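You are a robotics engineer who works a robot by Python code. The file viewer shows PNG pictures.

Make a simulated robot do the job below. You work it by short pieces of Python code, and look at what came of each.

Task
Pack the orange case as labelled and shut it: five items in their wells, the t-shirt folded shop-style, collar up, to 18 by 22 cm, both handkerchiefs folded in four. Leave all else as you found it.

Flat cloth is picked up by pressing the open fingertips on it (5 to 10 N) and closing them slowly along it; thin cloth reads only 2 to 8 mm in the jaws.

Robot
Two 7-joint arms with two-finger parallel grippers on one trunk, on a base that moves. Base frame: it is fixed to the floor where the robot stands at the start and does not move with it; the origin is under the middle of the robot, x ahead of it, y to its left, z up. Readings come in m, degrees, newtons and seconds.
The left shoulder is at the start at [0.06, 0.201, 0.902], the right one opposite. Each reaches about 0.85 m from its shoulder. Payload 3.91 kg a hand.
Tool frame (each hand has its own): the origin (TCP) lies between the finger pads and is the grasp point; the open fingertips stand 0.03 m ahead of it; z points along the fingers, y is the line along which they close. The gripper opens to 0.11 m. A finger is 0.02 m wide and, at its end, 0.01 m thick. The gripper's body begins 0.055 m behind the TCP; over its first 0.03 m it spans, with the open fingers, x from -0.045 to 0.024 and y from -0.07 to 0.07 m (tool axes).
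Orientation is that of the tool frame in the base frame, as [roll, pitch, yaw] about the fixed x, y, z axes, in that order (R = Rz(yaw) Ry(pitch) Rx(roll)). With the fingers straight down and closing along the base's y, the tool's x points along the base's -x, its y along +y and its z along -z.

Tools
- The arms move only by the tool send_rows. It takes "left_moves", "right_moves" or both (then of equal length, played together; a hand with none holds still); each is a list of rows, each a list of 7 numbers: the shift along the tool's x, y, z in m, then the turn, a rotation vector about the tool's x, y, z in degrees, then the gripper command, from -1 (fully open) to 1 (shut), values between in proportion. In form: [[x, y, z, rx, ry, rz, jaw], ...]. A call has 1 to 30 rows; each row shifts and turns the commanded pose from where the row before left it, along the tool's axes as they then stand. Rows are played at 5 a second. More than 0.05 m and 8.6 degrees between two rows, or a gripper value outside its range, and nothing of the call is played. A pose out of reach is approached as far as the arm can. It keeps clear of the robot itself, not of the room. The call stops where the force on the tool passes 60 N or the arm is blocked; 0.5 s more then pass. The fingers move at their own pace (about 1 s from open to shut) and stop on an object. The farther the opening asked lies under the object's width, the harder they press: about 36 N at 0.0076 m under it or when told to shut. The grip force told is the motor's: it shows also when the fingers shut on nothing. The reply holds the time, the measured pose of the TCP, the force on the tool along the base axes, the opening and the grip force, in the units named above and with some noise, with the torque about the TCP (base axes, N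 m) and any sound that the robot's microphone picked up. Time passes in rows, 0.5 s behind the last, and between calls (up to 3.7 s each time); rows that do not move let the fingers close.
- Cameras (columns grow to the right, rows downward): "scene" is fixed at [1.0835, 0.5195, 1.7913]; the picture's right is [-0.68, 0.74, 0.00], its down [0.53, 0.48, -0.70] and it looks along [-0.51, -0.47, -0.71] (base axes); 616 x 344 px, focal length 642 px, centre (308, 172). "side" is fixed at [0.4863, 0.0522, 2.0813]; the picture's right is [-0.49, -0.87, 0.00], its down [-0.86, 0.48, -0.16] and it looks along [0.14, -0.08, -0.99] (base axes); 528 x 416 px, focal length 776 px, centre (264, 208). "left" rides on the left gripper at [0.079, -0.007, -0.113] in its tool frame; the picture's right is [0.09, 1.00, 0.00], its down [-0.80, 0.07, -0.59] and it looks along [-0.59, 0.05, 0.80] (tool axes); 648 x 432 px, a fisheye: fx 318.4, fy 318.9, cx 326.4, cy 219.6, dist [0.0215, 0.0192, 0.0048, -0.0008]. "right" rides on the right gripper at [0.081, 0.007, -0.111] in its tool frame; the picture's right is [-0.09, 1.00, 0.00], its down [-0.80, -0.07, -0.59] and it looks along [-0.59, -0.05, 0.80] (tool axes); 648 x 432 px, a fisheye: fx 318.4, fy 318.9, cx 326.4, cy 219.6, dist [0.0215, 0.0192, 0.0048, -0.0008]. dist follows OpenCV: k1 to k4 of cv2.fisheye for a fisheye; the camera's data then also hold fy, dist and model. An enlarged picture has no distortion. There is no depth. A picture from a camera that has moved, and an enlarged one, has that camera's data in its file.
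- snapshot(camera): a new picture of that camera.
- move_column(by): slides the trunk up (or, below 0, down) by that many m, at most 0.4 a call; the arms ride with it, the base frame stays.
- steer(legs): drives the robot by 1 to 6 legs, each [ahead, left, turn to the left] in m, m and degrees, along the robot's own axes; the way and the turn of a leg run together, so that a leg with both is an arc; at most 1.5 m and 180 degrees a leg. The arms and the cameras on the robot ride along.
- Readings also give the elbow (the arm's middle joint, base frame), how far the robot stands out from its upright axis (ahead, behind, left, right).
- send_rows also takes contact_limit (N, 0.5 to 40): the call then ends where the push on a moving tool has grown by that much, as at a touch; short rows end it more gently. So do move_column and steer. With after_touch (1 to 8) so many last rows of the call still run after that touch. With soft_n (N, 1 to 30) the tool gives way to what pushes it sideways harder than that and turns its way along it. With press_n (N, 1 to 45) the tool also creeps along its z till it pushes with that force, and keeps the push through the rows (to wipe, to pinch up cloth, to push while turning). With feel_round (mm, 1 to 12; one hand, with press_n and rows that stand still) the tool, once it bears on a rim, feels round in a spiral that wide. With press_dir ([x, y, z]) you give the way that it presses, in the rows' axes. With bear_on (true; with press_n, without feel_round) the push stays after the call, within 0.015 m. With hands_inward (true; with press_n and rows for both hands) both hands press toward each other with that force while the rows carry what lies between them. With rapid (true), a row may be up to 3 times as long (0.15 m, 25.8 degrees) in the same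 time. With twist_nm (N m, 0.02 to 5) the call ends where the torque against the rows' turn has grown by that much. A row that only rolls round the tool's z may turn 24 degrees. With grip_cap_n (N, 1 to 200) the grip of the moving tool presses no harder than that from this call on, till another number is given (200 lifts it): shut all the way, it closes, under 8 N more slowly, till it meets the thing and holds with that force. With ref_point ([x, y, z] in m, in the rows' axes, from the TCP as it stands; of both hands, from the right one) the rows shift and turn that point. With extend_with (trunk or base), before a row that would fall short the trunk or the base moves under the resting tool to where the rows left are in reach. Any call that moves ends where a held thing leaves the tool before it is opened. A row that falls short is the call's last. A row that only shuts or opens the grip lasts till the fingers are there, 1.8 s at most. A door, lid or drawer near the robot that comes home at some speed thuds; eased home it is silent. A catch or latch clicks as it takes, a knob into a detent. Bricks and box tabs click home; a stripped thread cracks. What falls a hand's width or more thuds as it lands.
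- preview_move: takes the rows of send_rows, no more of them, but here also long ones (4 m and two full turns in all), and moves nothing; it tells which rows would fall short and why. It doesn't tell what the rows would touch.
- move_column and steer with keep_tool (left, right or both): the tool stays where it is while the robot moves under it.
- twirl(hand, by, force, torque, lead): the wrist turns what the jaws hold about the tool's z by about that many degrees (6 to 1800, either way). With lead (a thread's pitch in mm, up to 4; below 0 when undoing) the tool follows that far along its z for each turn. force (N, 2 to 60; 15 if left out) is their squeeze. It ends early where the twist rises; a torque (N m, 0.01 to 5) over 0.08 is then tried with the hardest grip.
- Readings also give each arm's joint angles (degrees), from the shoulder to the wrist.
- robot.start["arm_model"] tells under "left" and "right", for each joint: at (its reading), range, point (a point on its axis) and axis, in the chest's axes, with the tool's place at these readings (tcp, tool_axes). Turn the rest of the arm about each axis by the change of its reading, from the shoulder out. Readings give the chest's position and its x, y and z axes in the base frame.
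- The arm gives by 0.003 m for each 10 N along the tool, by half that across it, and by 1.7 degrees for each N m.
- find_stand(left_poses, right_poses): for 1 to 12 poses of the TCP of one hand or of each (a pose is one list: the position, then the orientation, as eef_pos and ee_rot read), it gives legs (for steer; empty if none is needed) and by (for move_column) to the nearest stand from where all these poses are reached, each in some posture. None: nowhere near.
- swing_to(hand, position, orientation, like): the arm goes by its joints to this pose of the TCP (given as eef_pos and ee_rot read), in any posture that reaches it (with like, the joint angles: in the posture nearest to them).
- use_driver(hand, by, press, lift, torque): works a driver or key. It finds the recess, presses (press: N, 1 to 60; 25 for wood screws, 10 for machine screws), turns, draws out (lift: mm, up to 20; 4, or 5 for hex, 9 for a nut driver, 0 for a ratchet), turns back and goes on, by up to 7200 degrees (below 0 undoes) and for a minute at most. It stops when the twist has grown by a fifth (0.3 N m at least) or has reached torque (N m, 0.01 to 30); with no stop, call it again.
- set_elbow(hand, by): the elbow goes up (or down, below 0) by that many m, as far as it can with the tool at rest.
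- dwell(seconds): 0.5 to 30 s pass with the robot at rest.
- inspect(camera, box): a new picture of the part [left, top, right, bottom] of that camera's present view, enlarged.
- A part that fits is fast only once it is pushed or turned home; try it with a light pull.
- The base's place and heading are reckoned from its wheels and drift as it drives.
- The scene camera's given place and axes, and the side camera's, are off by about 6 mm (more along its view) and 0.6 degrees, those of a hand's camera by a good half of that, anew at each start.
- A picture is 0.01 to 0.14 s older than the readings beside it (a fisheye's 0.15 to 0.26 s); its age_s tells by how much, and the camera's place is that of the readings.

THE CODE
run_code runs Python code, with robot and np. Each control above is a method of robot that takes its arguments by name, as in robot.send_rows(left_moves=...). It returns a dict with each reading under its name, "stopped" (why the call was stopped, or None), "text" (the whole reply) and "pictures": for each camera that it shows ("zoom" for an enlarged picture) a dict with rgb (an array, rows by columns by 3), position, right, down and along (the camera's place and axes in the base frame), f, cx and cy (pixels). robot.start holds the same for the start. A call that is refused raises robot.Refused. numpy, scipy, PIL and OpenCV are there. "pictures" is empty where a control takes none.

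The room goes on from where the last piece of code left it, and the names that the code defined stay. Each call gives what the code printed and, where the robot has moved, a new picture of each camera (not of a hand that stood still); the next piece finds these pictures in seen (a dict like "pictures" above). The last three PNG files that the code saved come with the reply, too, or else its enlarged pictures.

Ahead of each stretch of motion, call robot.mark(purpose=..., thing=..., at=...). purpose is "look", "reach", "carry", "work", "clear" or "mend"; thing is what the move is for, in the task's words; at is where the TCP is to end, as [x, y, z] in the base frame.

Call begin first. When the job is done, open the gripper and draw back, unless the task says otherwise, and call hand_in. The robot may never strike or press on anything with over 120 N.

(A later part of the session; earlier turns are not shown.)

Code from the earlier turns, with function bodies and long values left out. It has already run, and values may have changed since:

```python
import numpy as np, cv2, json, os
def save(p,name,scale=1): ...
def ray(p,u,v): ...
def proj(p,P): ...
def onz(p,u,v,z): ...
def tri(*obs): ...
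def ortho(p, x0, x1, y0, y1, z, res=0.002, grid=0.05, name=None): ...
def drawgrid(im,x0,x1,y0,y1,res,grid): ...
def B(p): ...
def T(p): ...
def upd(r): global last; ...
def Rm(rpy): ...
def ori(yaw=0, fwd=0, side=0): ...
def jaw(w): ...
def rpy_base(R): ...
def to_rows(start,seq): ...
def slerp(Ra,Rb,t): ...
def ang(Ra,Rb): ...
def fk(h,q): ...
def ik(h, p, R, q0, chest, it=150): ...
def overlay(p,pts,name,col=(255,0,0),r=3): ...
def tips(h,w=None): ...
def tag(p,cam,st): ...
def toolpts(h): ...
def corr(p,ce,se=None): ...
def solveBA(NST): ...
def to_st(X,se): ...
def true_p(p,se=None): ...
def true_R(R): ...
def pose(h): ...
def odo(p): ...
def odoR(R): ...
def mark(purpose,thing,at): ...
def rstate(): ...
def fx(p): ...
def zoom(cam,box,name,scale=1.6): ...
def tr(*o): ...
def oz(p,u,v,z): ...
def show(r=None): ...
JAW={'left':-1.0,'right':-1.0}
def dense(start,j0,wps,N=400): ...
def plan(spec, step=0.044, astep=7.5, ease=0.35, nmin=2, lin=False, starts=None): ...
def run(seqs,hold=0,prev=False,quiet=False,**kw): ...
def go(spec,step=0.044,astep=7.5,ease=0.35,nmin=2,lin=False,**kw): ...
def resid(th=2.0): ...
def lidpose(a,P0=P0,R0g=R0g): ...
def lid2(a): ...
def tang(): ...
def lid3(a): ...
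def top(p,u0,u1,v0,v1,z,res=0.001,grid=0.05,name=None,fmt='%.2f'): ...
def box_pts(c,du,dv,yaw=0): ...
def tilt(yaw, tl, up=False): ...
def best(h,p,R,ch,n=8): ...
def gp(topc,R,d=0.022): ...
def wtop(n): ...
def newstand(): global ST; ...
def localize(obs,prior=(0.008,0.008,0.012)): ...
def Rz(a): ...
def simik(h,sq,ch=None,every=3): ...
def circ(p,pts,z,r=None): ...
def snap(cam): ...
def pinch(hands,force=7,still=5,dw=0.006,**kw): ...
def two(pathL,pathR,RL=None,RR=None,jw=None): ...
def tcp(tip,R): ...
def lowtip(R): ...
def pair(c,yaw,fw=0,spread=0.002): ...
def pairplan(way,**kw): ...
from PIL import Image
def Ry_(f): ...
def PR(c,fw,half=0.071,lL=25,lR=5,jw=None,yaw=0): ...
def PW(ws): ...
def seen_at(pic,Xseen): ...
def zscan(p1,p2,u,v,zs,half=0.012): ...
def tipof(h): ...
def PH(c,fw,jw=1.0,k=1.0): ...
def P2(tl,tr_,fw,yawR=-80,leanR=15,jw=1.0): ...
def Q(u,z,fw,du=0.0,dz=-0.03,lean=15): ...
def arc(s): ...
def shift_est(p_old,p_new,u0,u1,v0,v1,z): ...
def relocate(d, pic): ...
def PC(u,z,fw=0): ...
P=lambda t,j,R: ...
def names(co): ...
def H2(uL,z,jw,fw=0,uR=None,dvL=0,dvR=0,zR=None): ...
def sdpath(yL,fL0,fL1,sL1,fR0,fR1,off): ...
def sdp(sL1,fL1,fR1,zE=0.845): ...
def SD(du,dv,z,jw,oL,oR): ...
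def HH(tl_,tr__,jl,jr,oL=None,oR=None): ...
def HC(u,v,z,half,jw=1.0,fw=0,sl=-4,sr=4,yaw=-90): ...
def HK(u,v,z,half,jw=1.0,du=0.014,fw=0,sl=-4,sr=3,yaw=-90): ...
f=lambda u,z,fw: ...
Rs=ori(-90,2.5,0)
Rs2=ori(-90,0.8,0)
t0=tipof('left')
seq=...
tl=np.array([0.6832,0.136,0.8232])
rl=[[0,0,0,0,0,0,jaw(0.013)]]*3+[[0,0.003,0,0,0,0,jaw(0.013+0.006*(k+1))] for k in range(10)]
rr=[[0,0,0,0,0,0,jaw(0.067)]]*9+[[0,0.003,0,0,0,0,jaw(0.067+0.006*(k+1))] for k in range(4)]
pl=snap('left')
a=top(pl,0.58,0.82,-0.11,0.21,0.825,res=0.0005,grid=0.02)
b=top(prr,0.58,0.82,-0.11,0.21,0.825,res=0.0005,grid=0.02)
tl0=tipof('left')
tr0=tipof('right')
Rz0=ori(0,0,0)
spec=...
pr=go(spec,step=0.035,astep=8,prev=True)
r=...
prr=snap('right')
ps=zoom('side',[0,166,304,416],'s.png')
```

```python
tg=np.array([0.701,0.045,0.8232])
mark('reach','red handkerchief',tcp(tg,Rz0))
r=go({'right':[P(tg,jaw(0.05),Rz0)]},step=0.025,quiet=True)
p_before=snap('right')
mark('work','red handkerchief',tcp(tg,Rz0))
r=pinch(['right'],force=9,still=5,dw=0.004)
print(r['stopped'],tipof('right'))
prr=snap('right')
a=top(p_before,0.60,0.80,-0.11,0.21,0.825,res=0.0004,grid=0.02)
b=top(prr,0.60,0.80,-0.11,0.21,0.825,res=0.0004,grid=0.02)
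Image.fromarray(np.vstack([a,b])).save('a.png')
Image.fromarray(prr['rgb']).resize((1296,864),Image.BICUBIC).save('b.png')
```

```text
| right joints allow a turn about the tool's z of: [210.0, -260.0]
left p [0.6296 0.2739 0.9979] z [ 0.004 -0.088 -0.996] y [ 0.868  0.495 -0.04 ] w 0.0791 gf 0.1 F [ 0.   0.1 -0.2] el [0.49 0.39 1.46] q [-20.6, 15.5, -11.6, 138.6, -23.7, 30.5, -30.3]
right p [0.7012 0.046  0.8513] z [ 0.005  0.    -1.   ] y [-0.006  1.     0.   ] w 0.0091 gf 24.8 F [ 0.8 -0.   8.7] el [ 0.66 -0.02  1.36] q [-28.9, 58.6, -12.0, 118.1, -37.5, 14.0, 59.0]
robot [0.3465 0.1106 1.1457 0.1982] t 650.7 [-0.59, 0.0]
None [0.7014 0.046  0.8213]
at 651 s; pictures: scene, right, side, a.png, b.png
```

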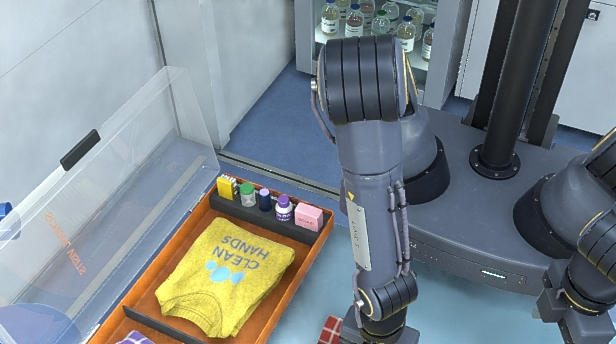

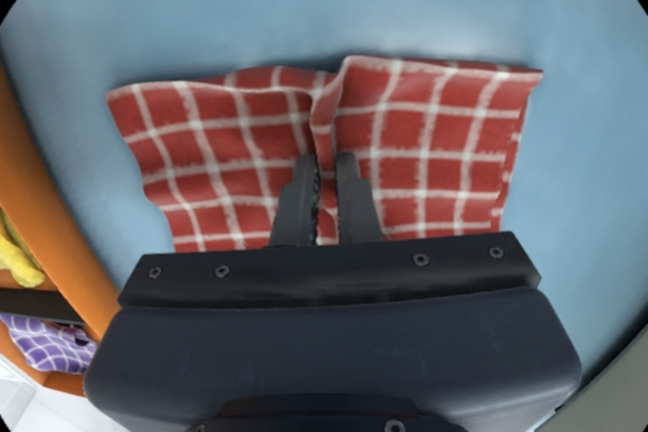

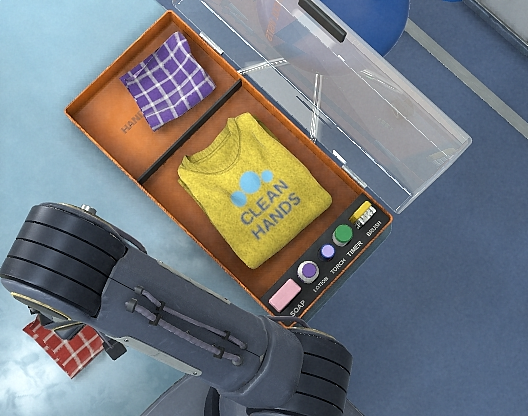

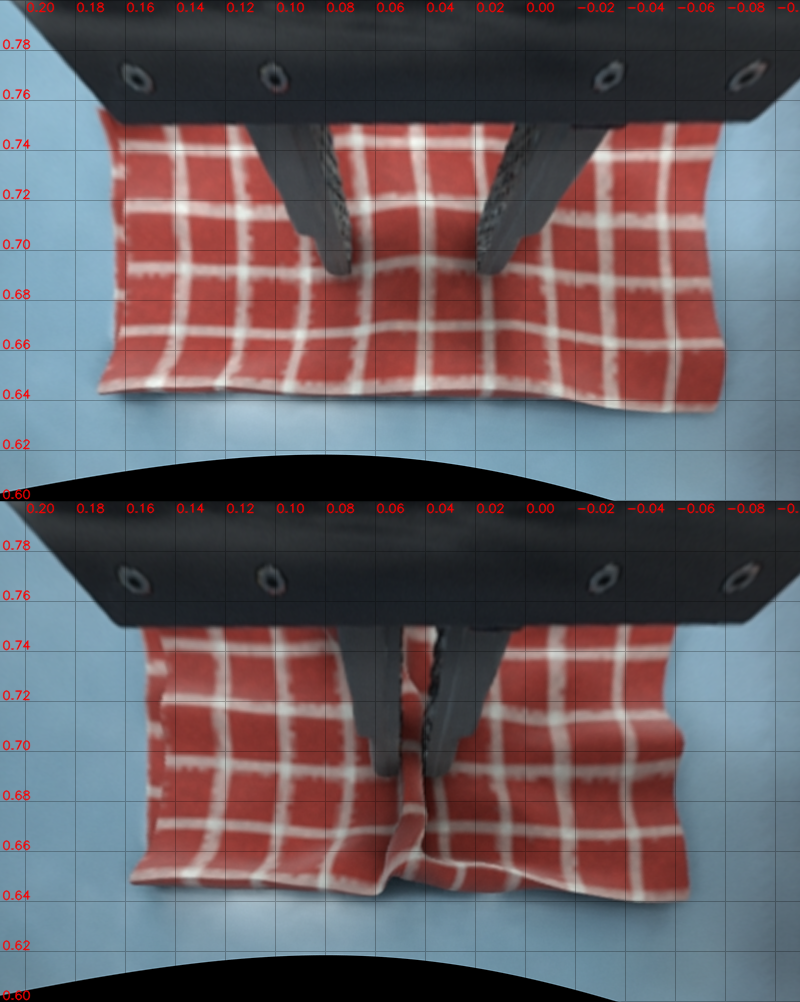

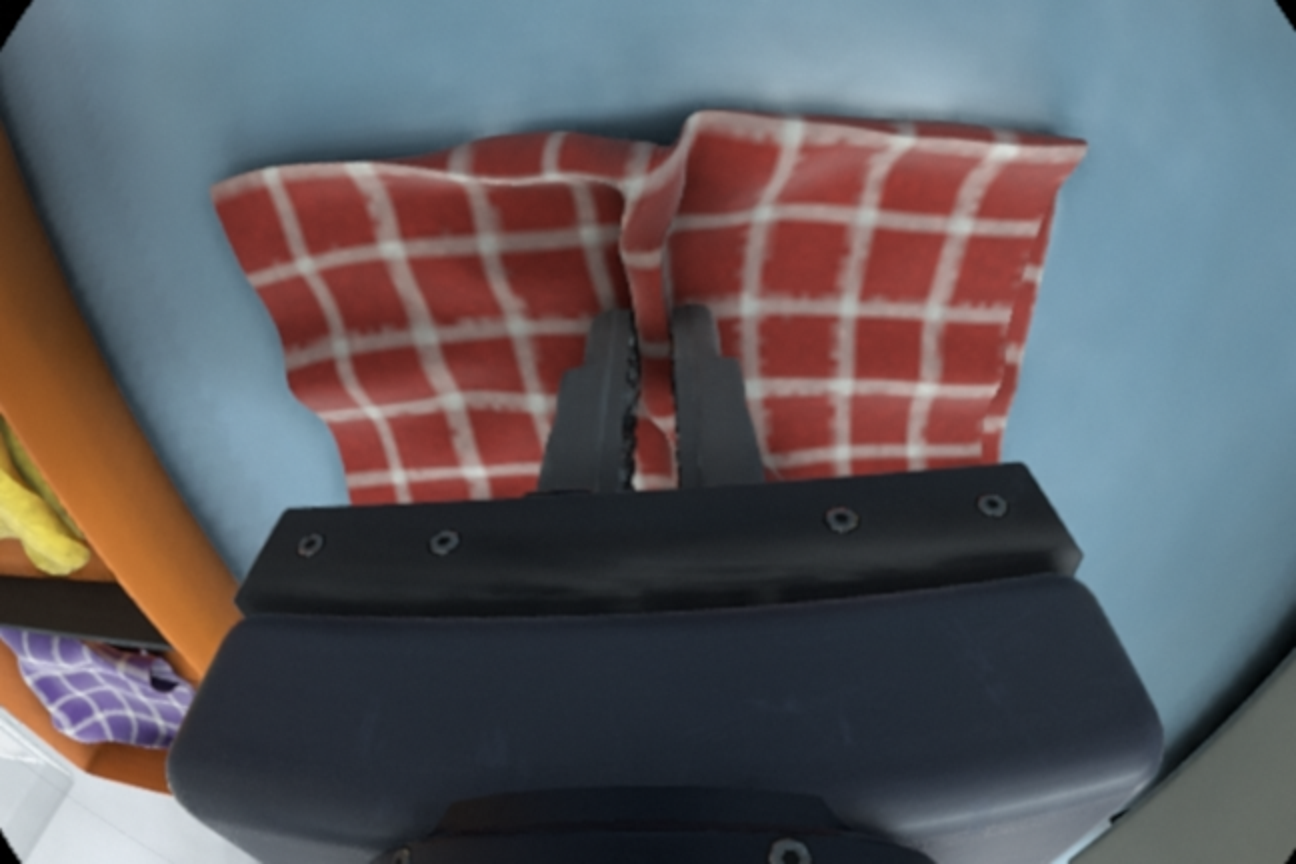

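```python
mark('work','red handkerchief',tcp(tg,Rz0))
r=robot.send_rows(right_moves=[[0,0,0,0,0,0,1.0],[0,0,-0.0005,0,0,0,1.0],[0,0,-0.0005,0,0,0,1.0],[0,0,0,0,0,0,1.0]]); show(r)
print(tipof('right'))
prr=snap('right')
top(prr,0.60,0.80,-0.11,0.21,0.825,res=0.0004,grid=0.02,name='a.png')
Image.fromarray(prr['rgb']).resize((1296,864),Image.BICUBIC).save('b.png')
```

```text
| right joints allow a turn about the tool's z of: [210.0, -260.0]
left p [0.6296 0.2739 0.9981] z [ 0.004 -0.088 -0.996] y [ 0.868  0.495 -0.04 ] w 0.0791 gf 0.1 F [ 0.1  0.1 -0.2] el [0.49 0.39 1.46] q [-20.6, 15.4, -11.6, 138.6, -23.7, 30.5, -30.2]
right p [0.7011 0.0454 0.8514] z [ 0.005  0.    -1.   ] y [-0.006  1.     0.   ] w 0.0088 gf 24.8 F [0.4 0.9 4.1] el [ 0.66 -0.02  1.36] q [-28.9, 58.5, -12.0, 118.1, -37.5, 14.0, 58.9]
robot [0.3466 0.1106 1.1457 0.1982] t 651.5 [-0.59, 0.0]
[0.7013 0.0454 0.8214]
at 652 s; pictures: scene, side, a.png, b.png
```

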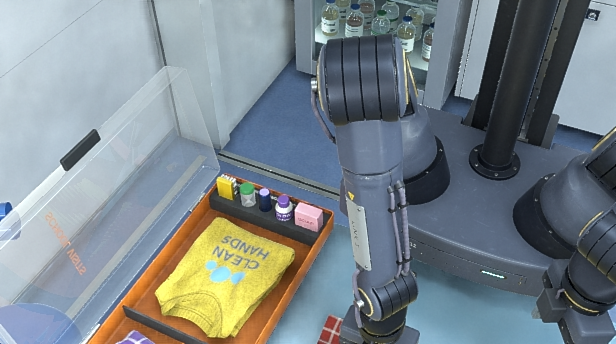

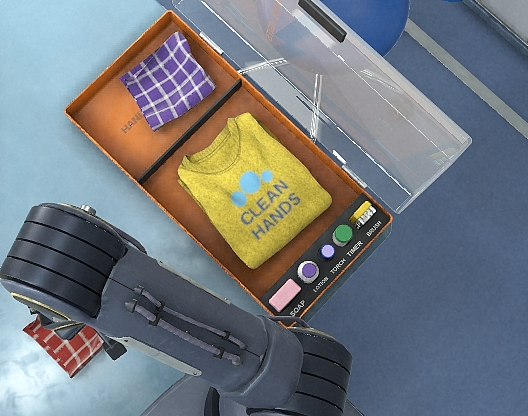

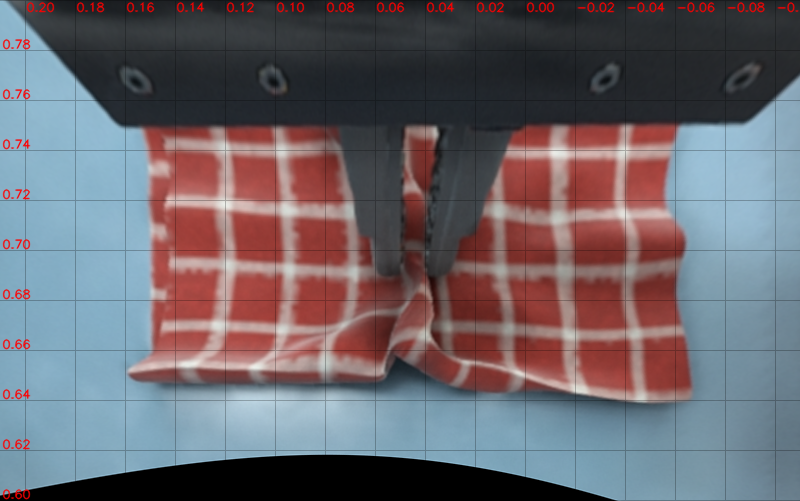

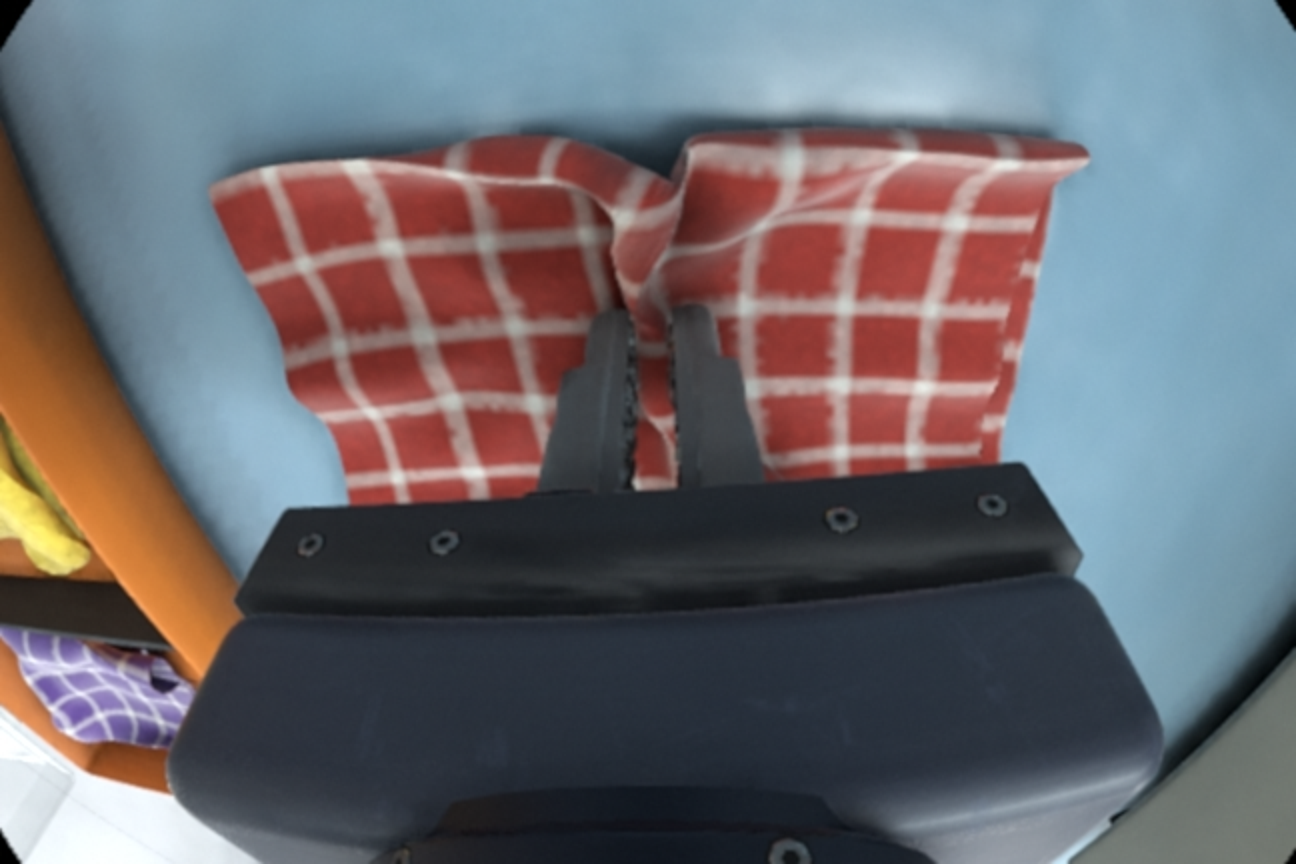

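```python
t0=tipof('right')
mark('carry','red handkerchief',tcp(t0+[0,0,0.04],Rz0))
r=go({'right':[P(t0+[0,0,0.04],1.0,Rz0)]},step=0.014)
prr=snap('right'); pl=snap('left')
Image.fromarray(prr['rgb']).resize((1296,864),Image.BICUBIC).save('b.png')
z1=zoom('left',[200,130,400,270],'a.png',1.4)
z2=zoom('side',[0,290,150,416],'c.png',1.4)
```

```text
| right joints allow a turn about the tool's z of: [210.0, -260.0]
left p [0.6297 0.2738 0.9982] z [ 0.004 -0.088 -0.996] y [ 0.868  0.495 -0.04 ] w 0.0791 gf 0.2 F [-0.   0.2 -0.2] el [0.49 0.39 1.46] q [-20.6, 15.4, -11.6, 138.7, -23.7, 30.5, -30.2]
right p [0.7016 0.0456 0.8895] z [-0.004 -0.005 -1.   ] y [ 0.004  1.    -0.005] w 0.0088 gf 24.0 F [ 0.2  0.  -0.5] el [ 0.64 -0.05  1.39] q [-27.9, 51.4, -8.5, 119.2, -35.1, 21.3, 56.6]
robot [0.3467 0.1104 1.1458 0.1982] t 652.8 [-0.59, 0.0]
at 653 s; pictures: scene, right, side, b.png, a.png, c.png
```

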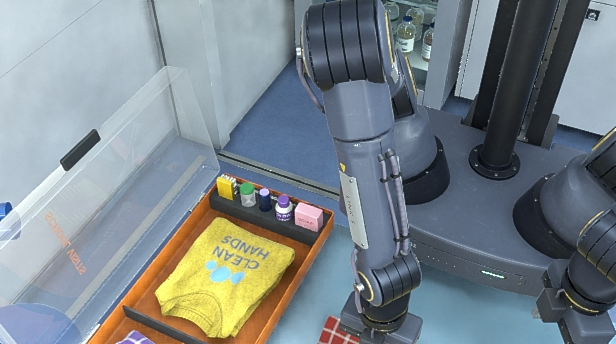

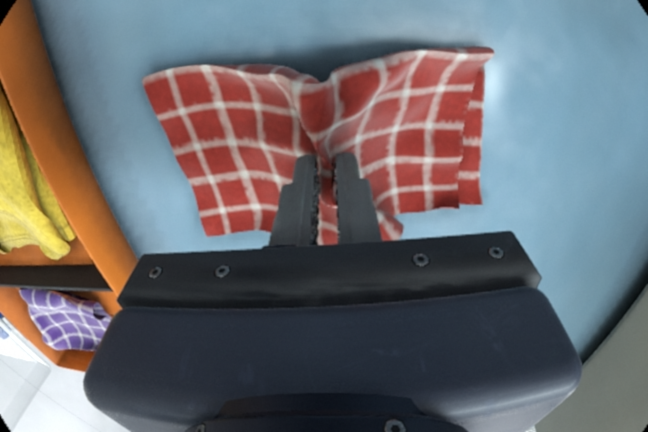

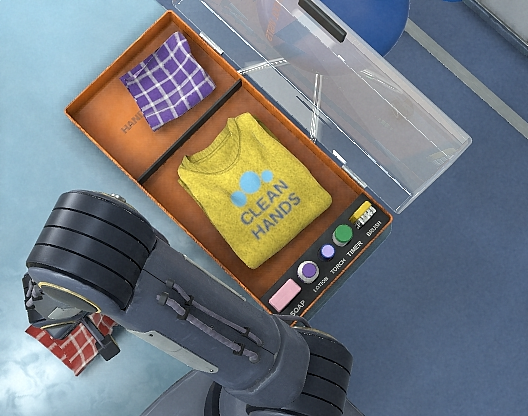

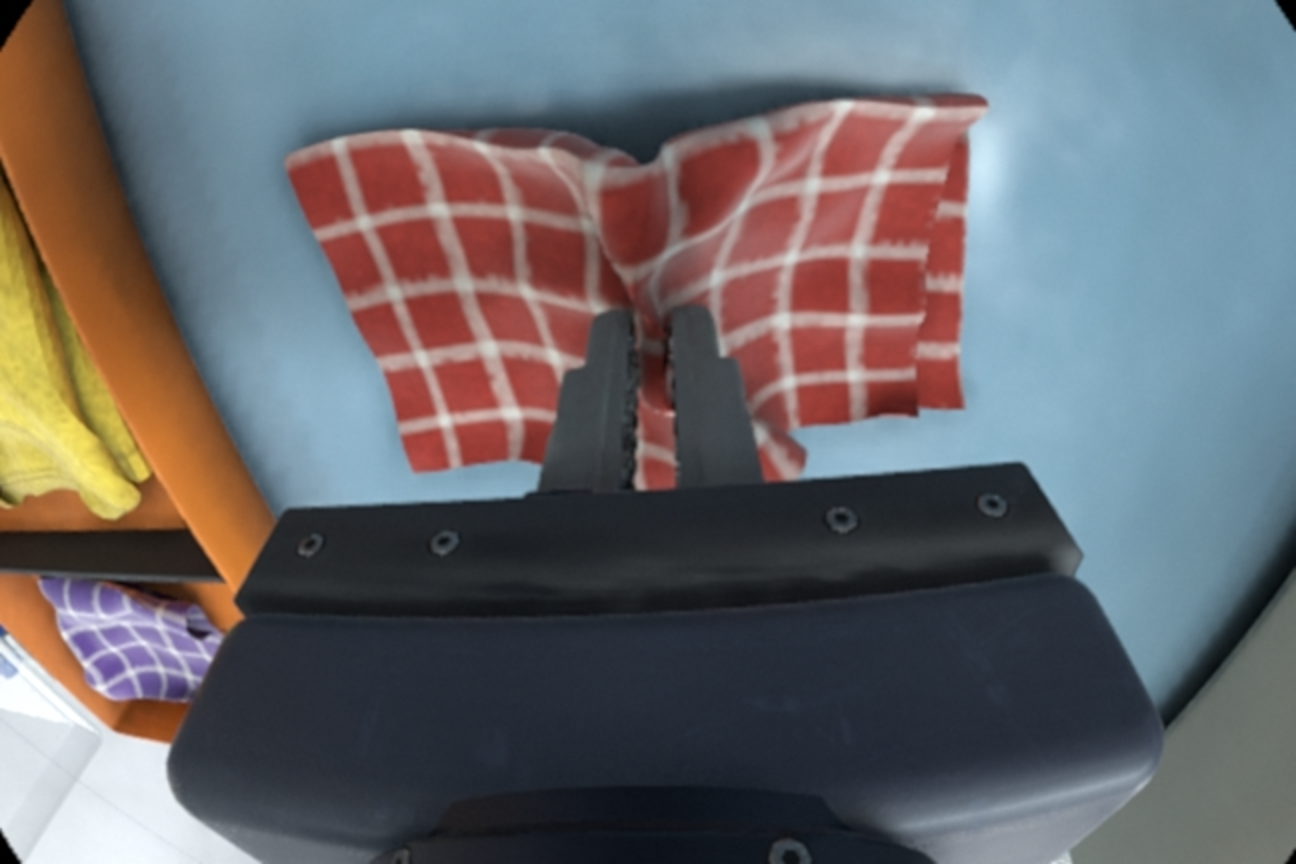

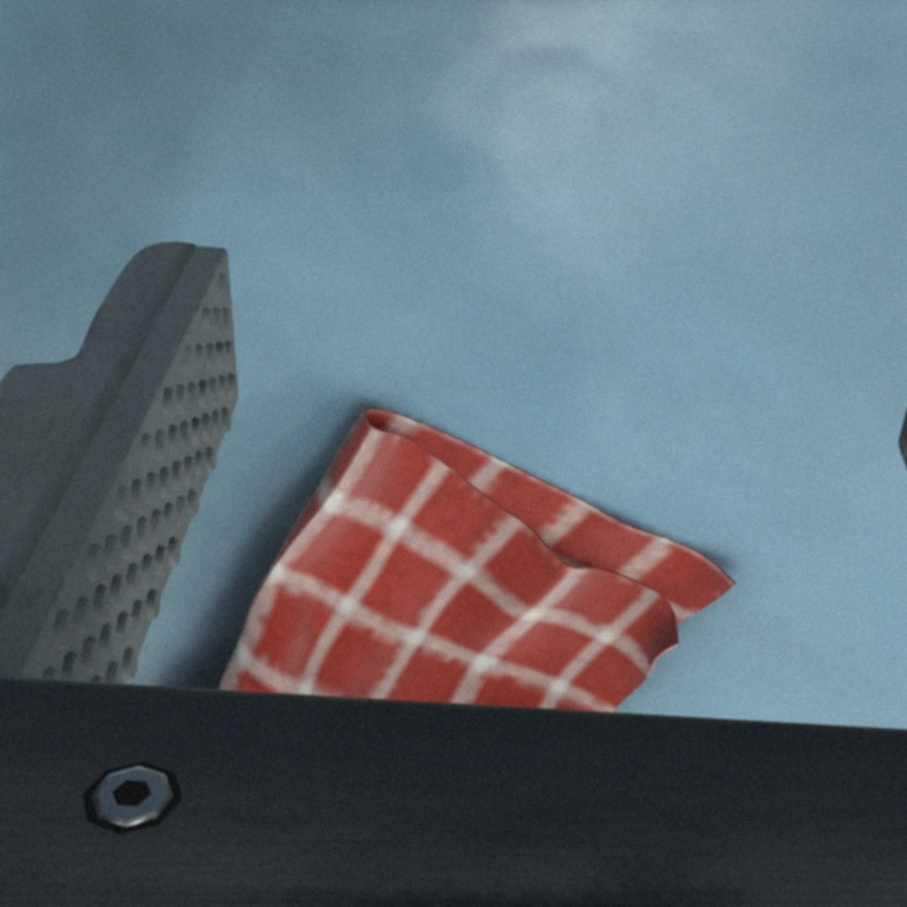

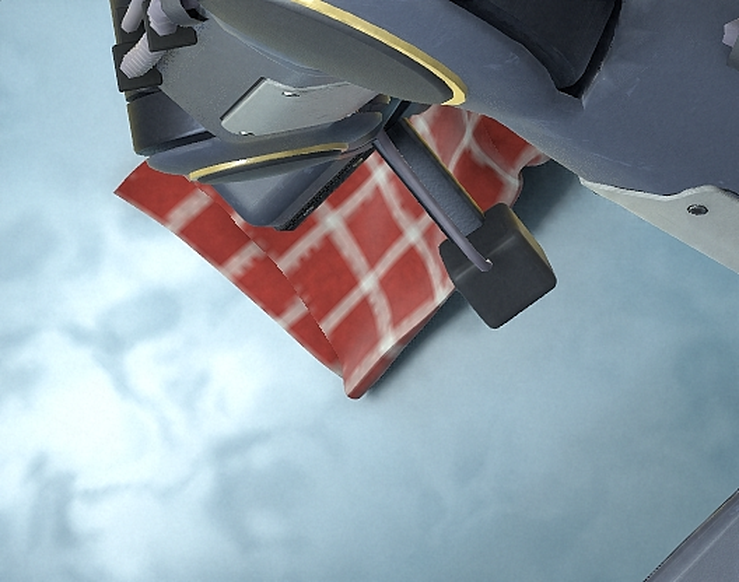

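```python
a=top(prr,0.60,0.80,-0.11,0.21,0.824,res=0.0004,grid=0.02)
b=top(z2,0.60,0.80,-0.11,0.21,0.824,res=0.0004,grid=0.02)
Image.fromarray(np.vstack([a,b])).save('a.png')
z3=zoom('right',[130,30,330,250],'b.png',1.6)
z4=zoom('right',[310,30,510,250],'c.png',1.6)
```

```text
at 653 s; pictures: a.png, b.png, c.png
```

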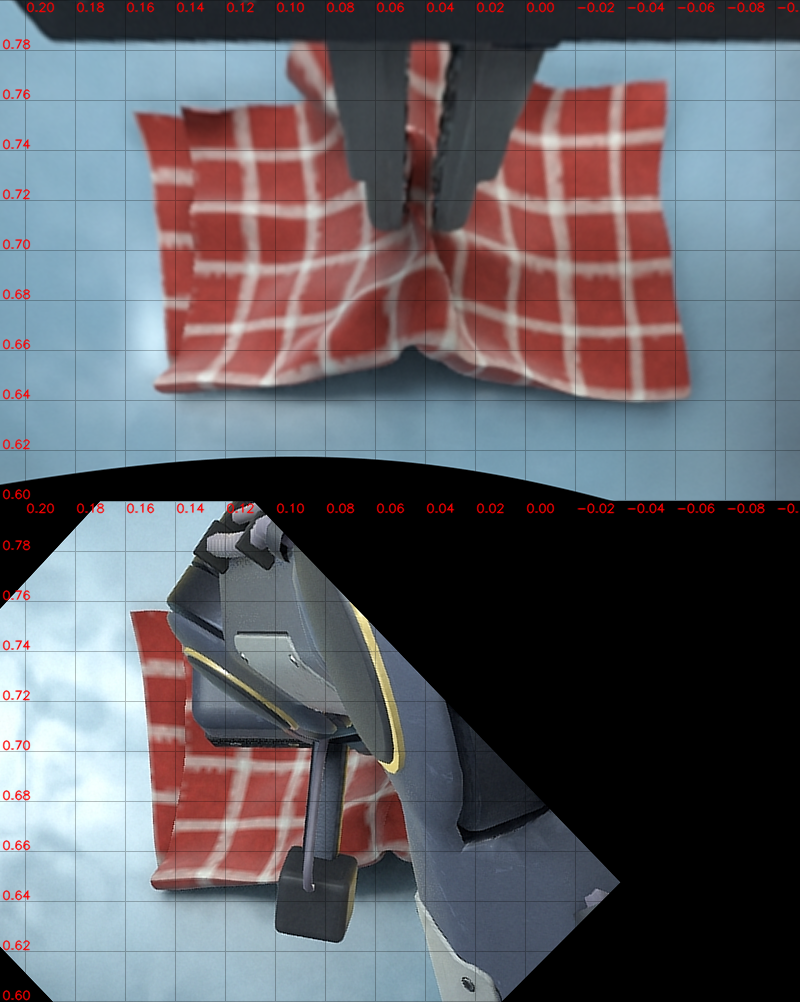

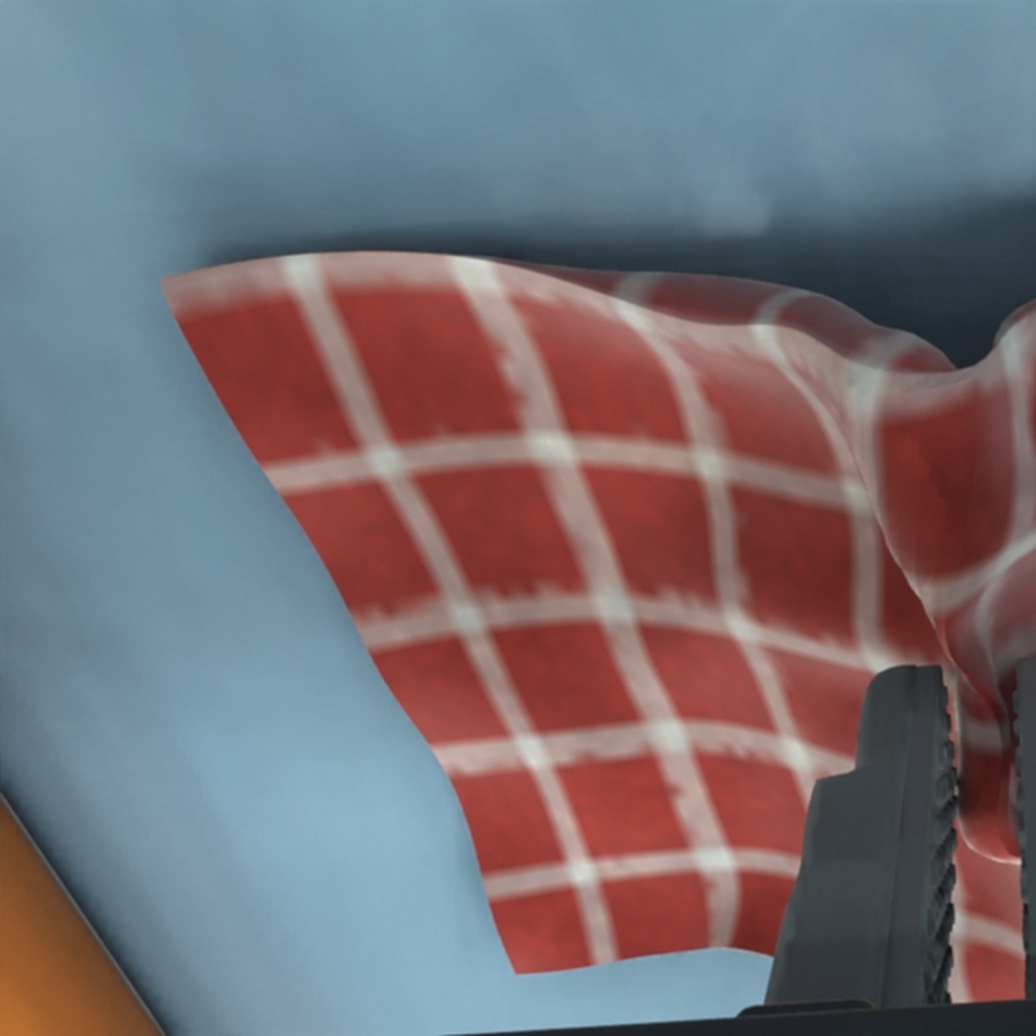

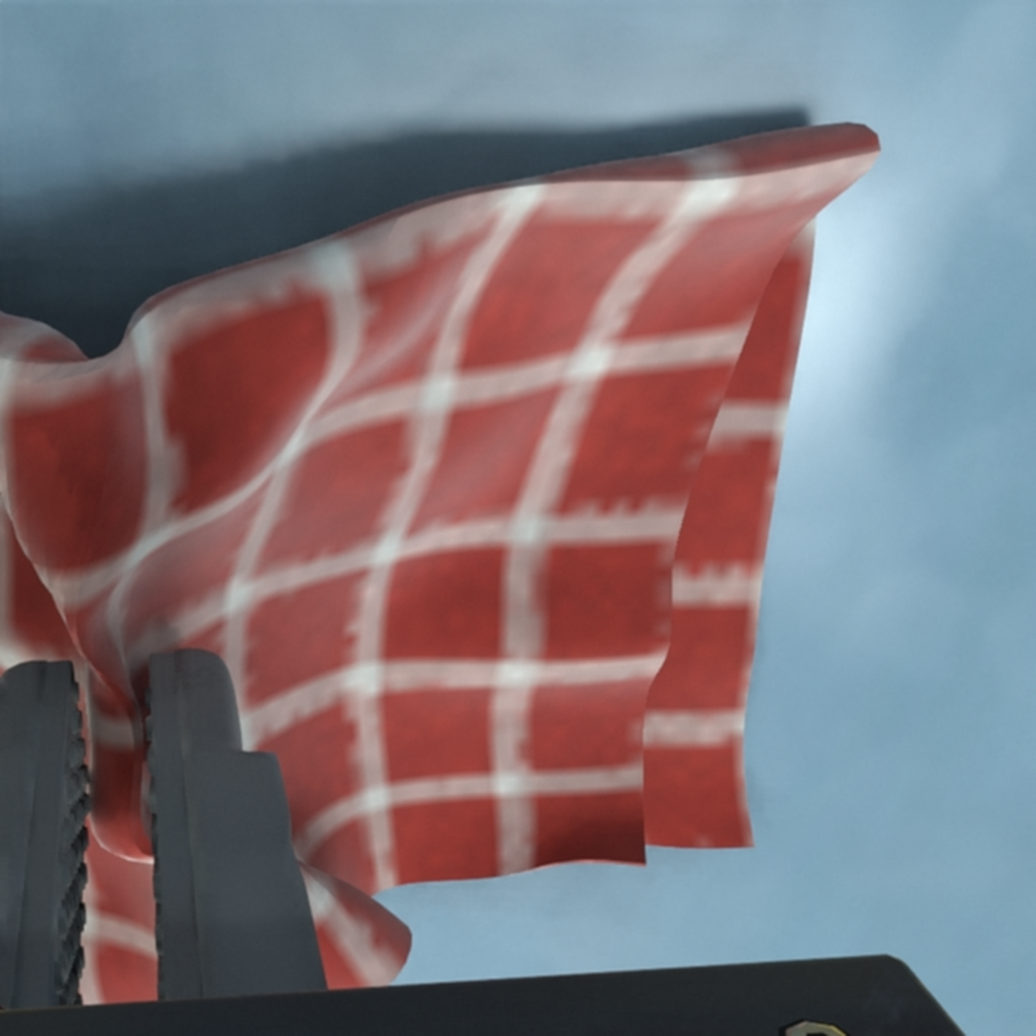

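```python
t0=tipof('right'); p_h4=prr
mark('carry','red handkerchief',tcp(t0+[0,0,0.02],Rz0))
r=go({'right':[P(t0+[0,0,0.021],1.0,Rz0)]},step=0.012)
prr=snap('right')
a=top(p_h4,0.60,0.80,-0.11,0.21,0.824,res=0.0004,grid=0.02)
b=top(prr,0.60,0.80,-0.11,0.21,0.824,res=0.0004,grid=0.02)
Image.fromarray(np.vstack([a,b])).save('a.png')
z3=zoom('right',[150,30,510,250],'b.png',1.9)
z1=zoom('left',[200,130,400,270],'c.png',1.4)
```

```text
| right joints allow a turn about the tool's z of: [210.0, -260.0]
left p [0.6296 0.2737 0.9981] z [ 0.004 -0.088 -0.996] y [ 0.868  0.495 -0.04 ] w 0.0791 gf 0.0 F [0.1 0.2 0. ] el [0.49 0.39 1.46] q [-20.6, 15.4, -11.6, 138.7, -23.7, 30.5, -30.2]
right p [0.7005 0.0447 0.9109] z [-0.002  0.005 -1.   ] y [0.004 1.    0.005] w 0.0088 gf 23.6 F [ 0.6  0.2 -0.5] el [ 0.63 -0.06  1.4 ] q [-27.2, 47.2, -6.8, 120.3, -33.9, 24.1, 55.1]
robot [0.3466 0.1103 1.1458 0.1982] t 653.6 [-0.59, 0.0]
at 654 s; pictures: scene, right, side, a.png, b.png, c.png
```

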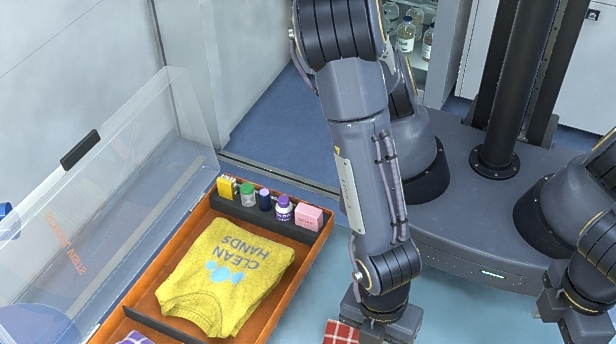

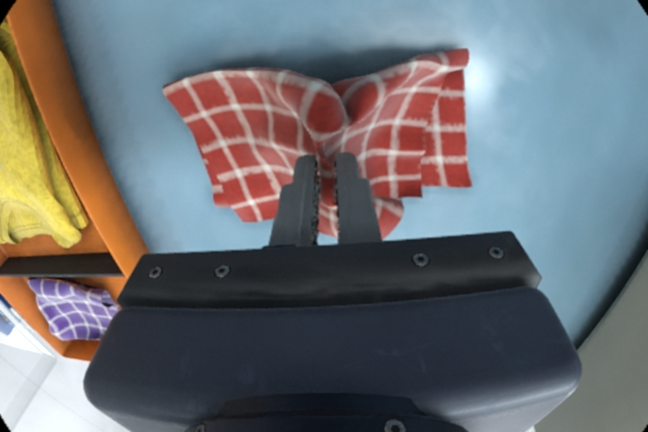

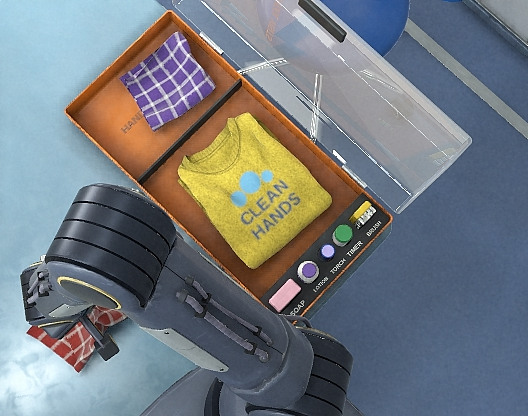

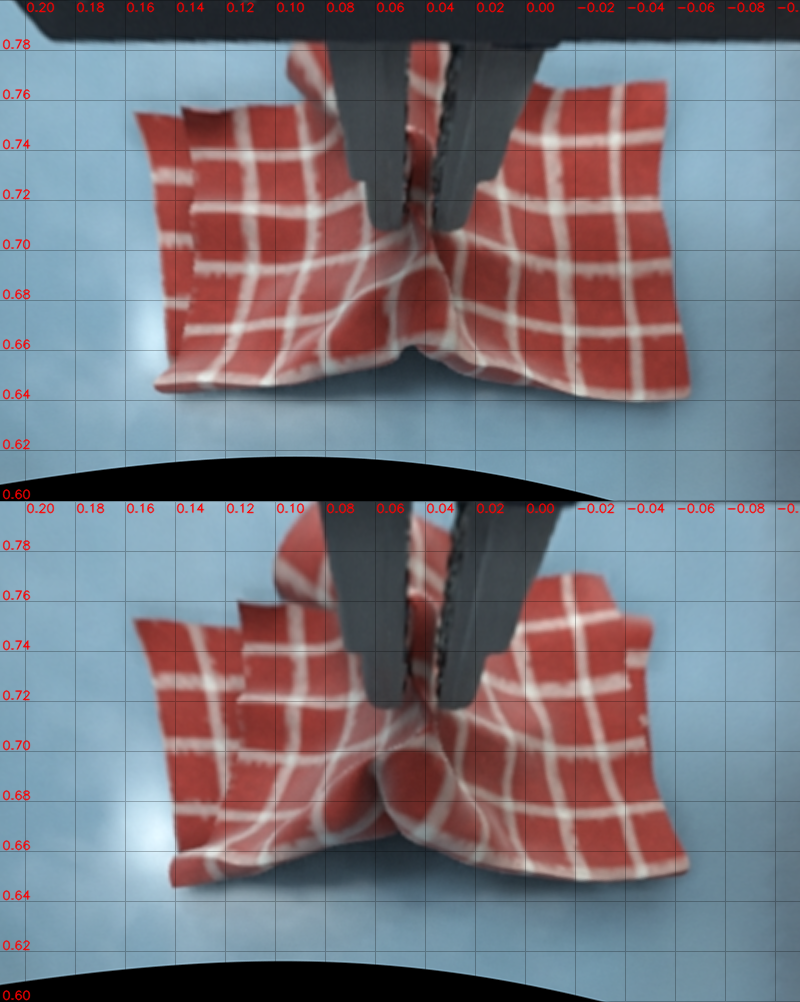

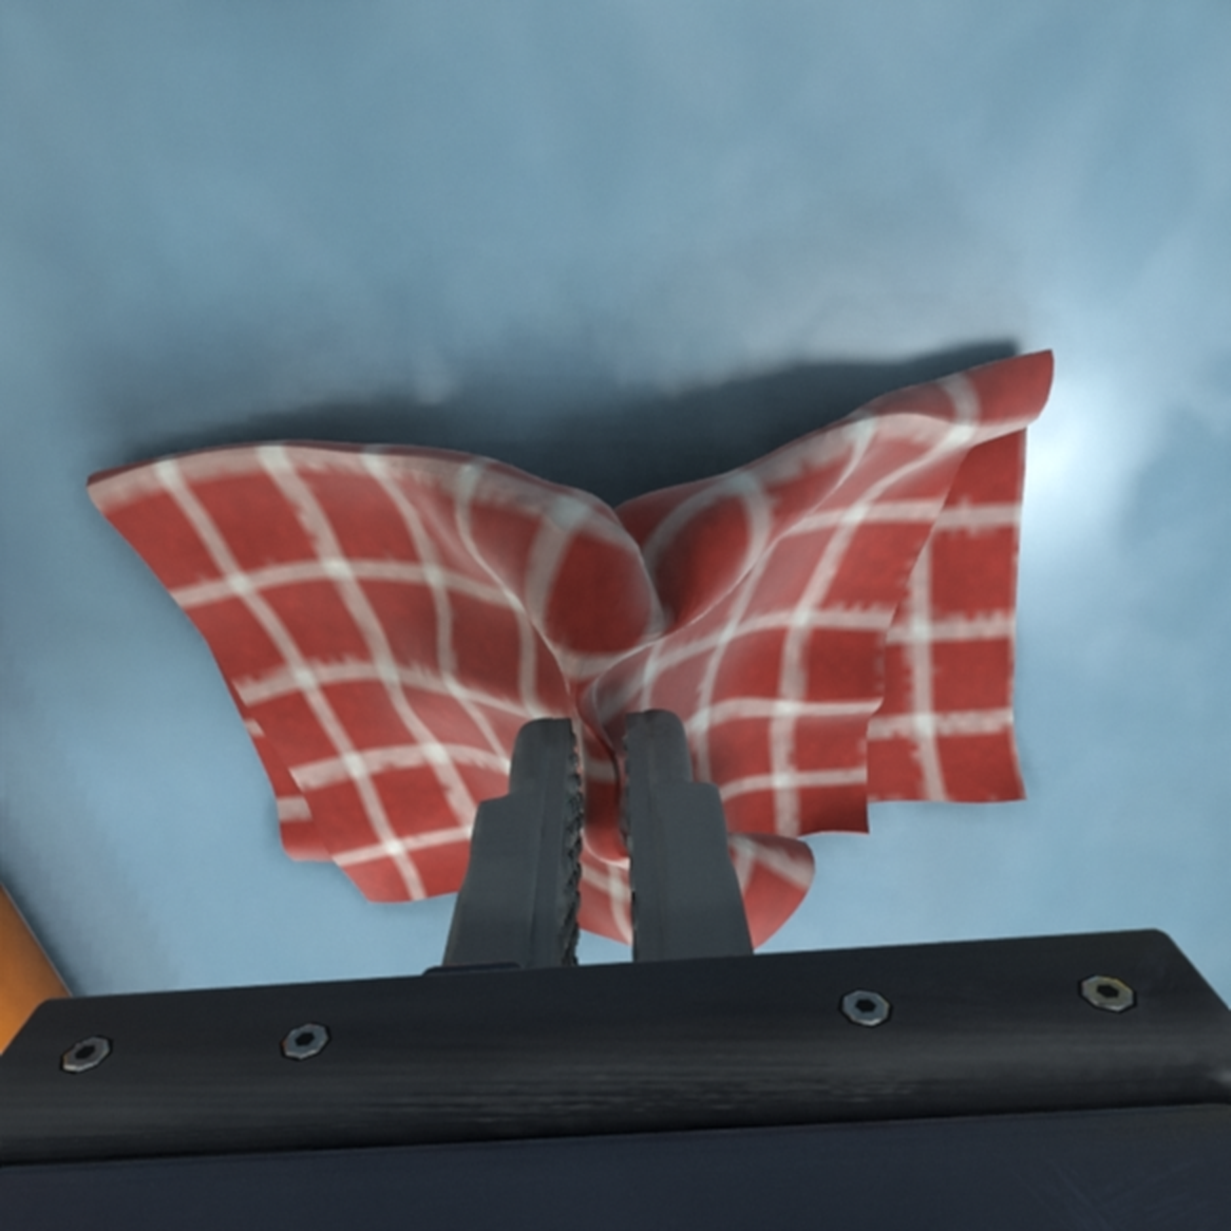

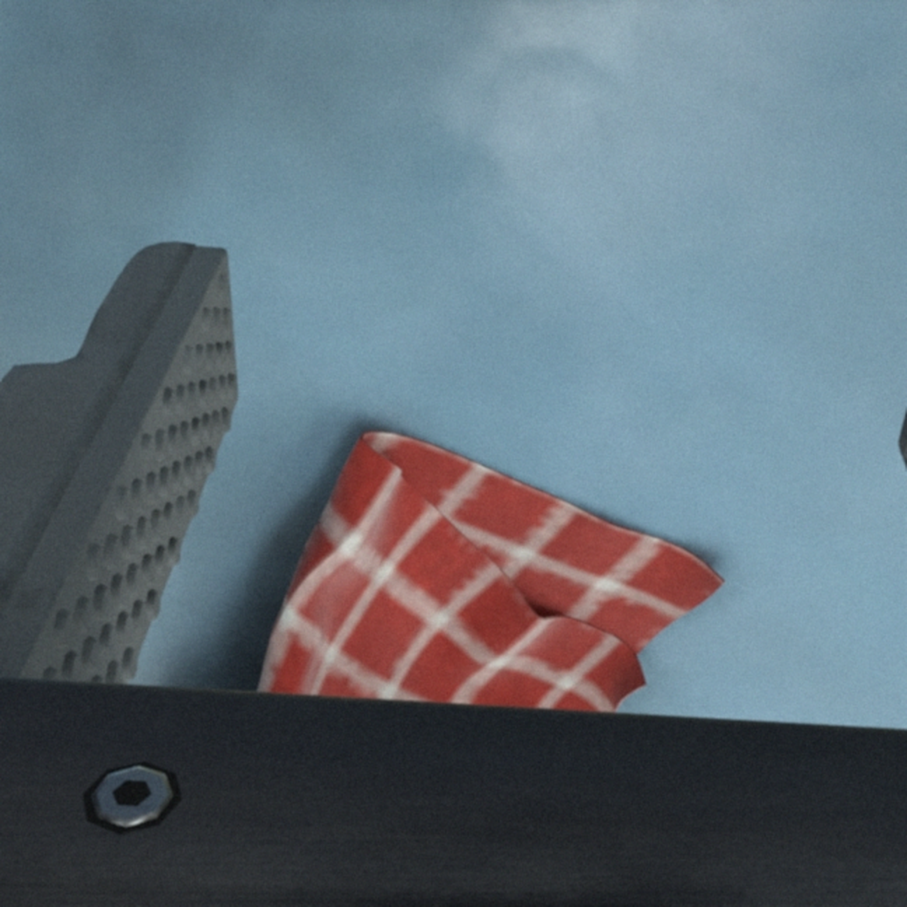

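```python
t0=tipof('right')
tg=np.array([0.701,0.045,0.836])
mark('mend','red handkerchief',tcp(tg,Rz0))
r=go({'right':[P(tg,1.0,Rz0)]},step=0.012)
prr=snap('right')
top(prr,0.60,0.80,-0.11,0.21,0.824,res=0.0004,grid=0.02,name='a.png')
z3=zoom('right',[110,30,550,260],'b.png',1.9)
```

```text
| right joints allow a turn about the tool's z of: [210.0, -260.0]
left p [0.6297 0.2738 0.9981] z [ 0.004 -0.088 -0.996] y [ 0.868  0.495 -0.04 ] w 0.0791 gf 0.1 F [ 0.   0.4 -0.1] el [0.49 0.39 1.46] q [-20.6, 15.4, -11.6, 138.7, -23.8, 30.5, -30.2]
right p [0.7015 0.0448 0.8654] z [ 0.    -0.002 -1.   ] y [-0.006  1.    -0.002] w 0.0088 gf 23.8 F [ 0.6  0.  -0.3] el [ 0.65 -0.03  1.37] q [-28.5, 55.8, -10.9, 118.6, -36.0, 16.7, 57.1]
robot [0.3468 0.1104 1.1458 0.1982] t 655.2 [-0.59, 0.0]
at 655 s; pictures: scene, right, side, a.png, b.png
```

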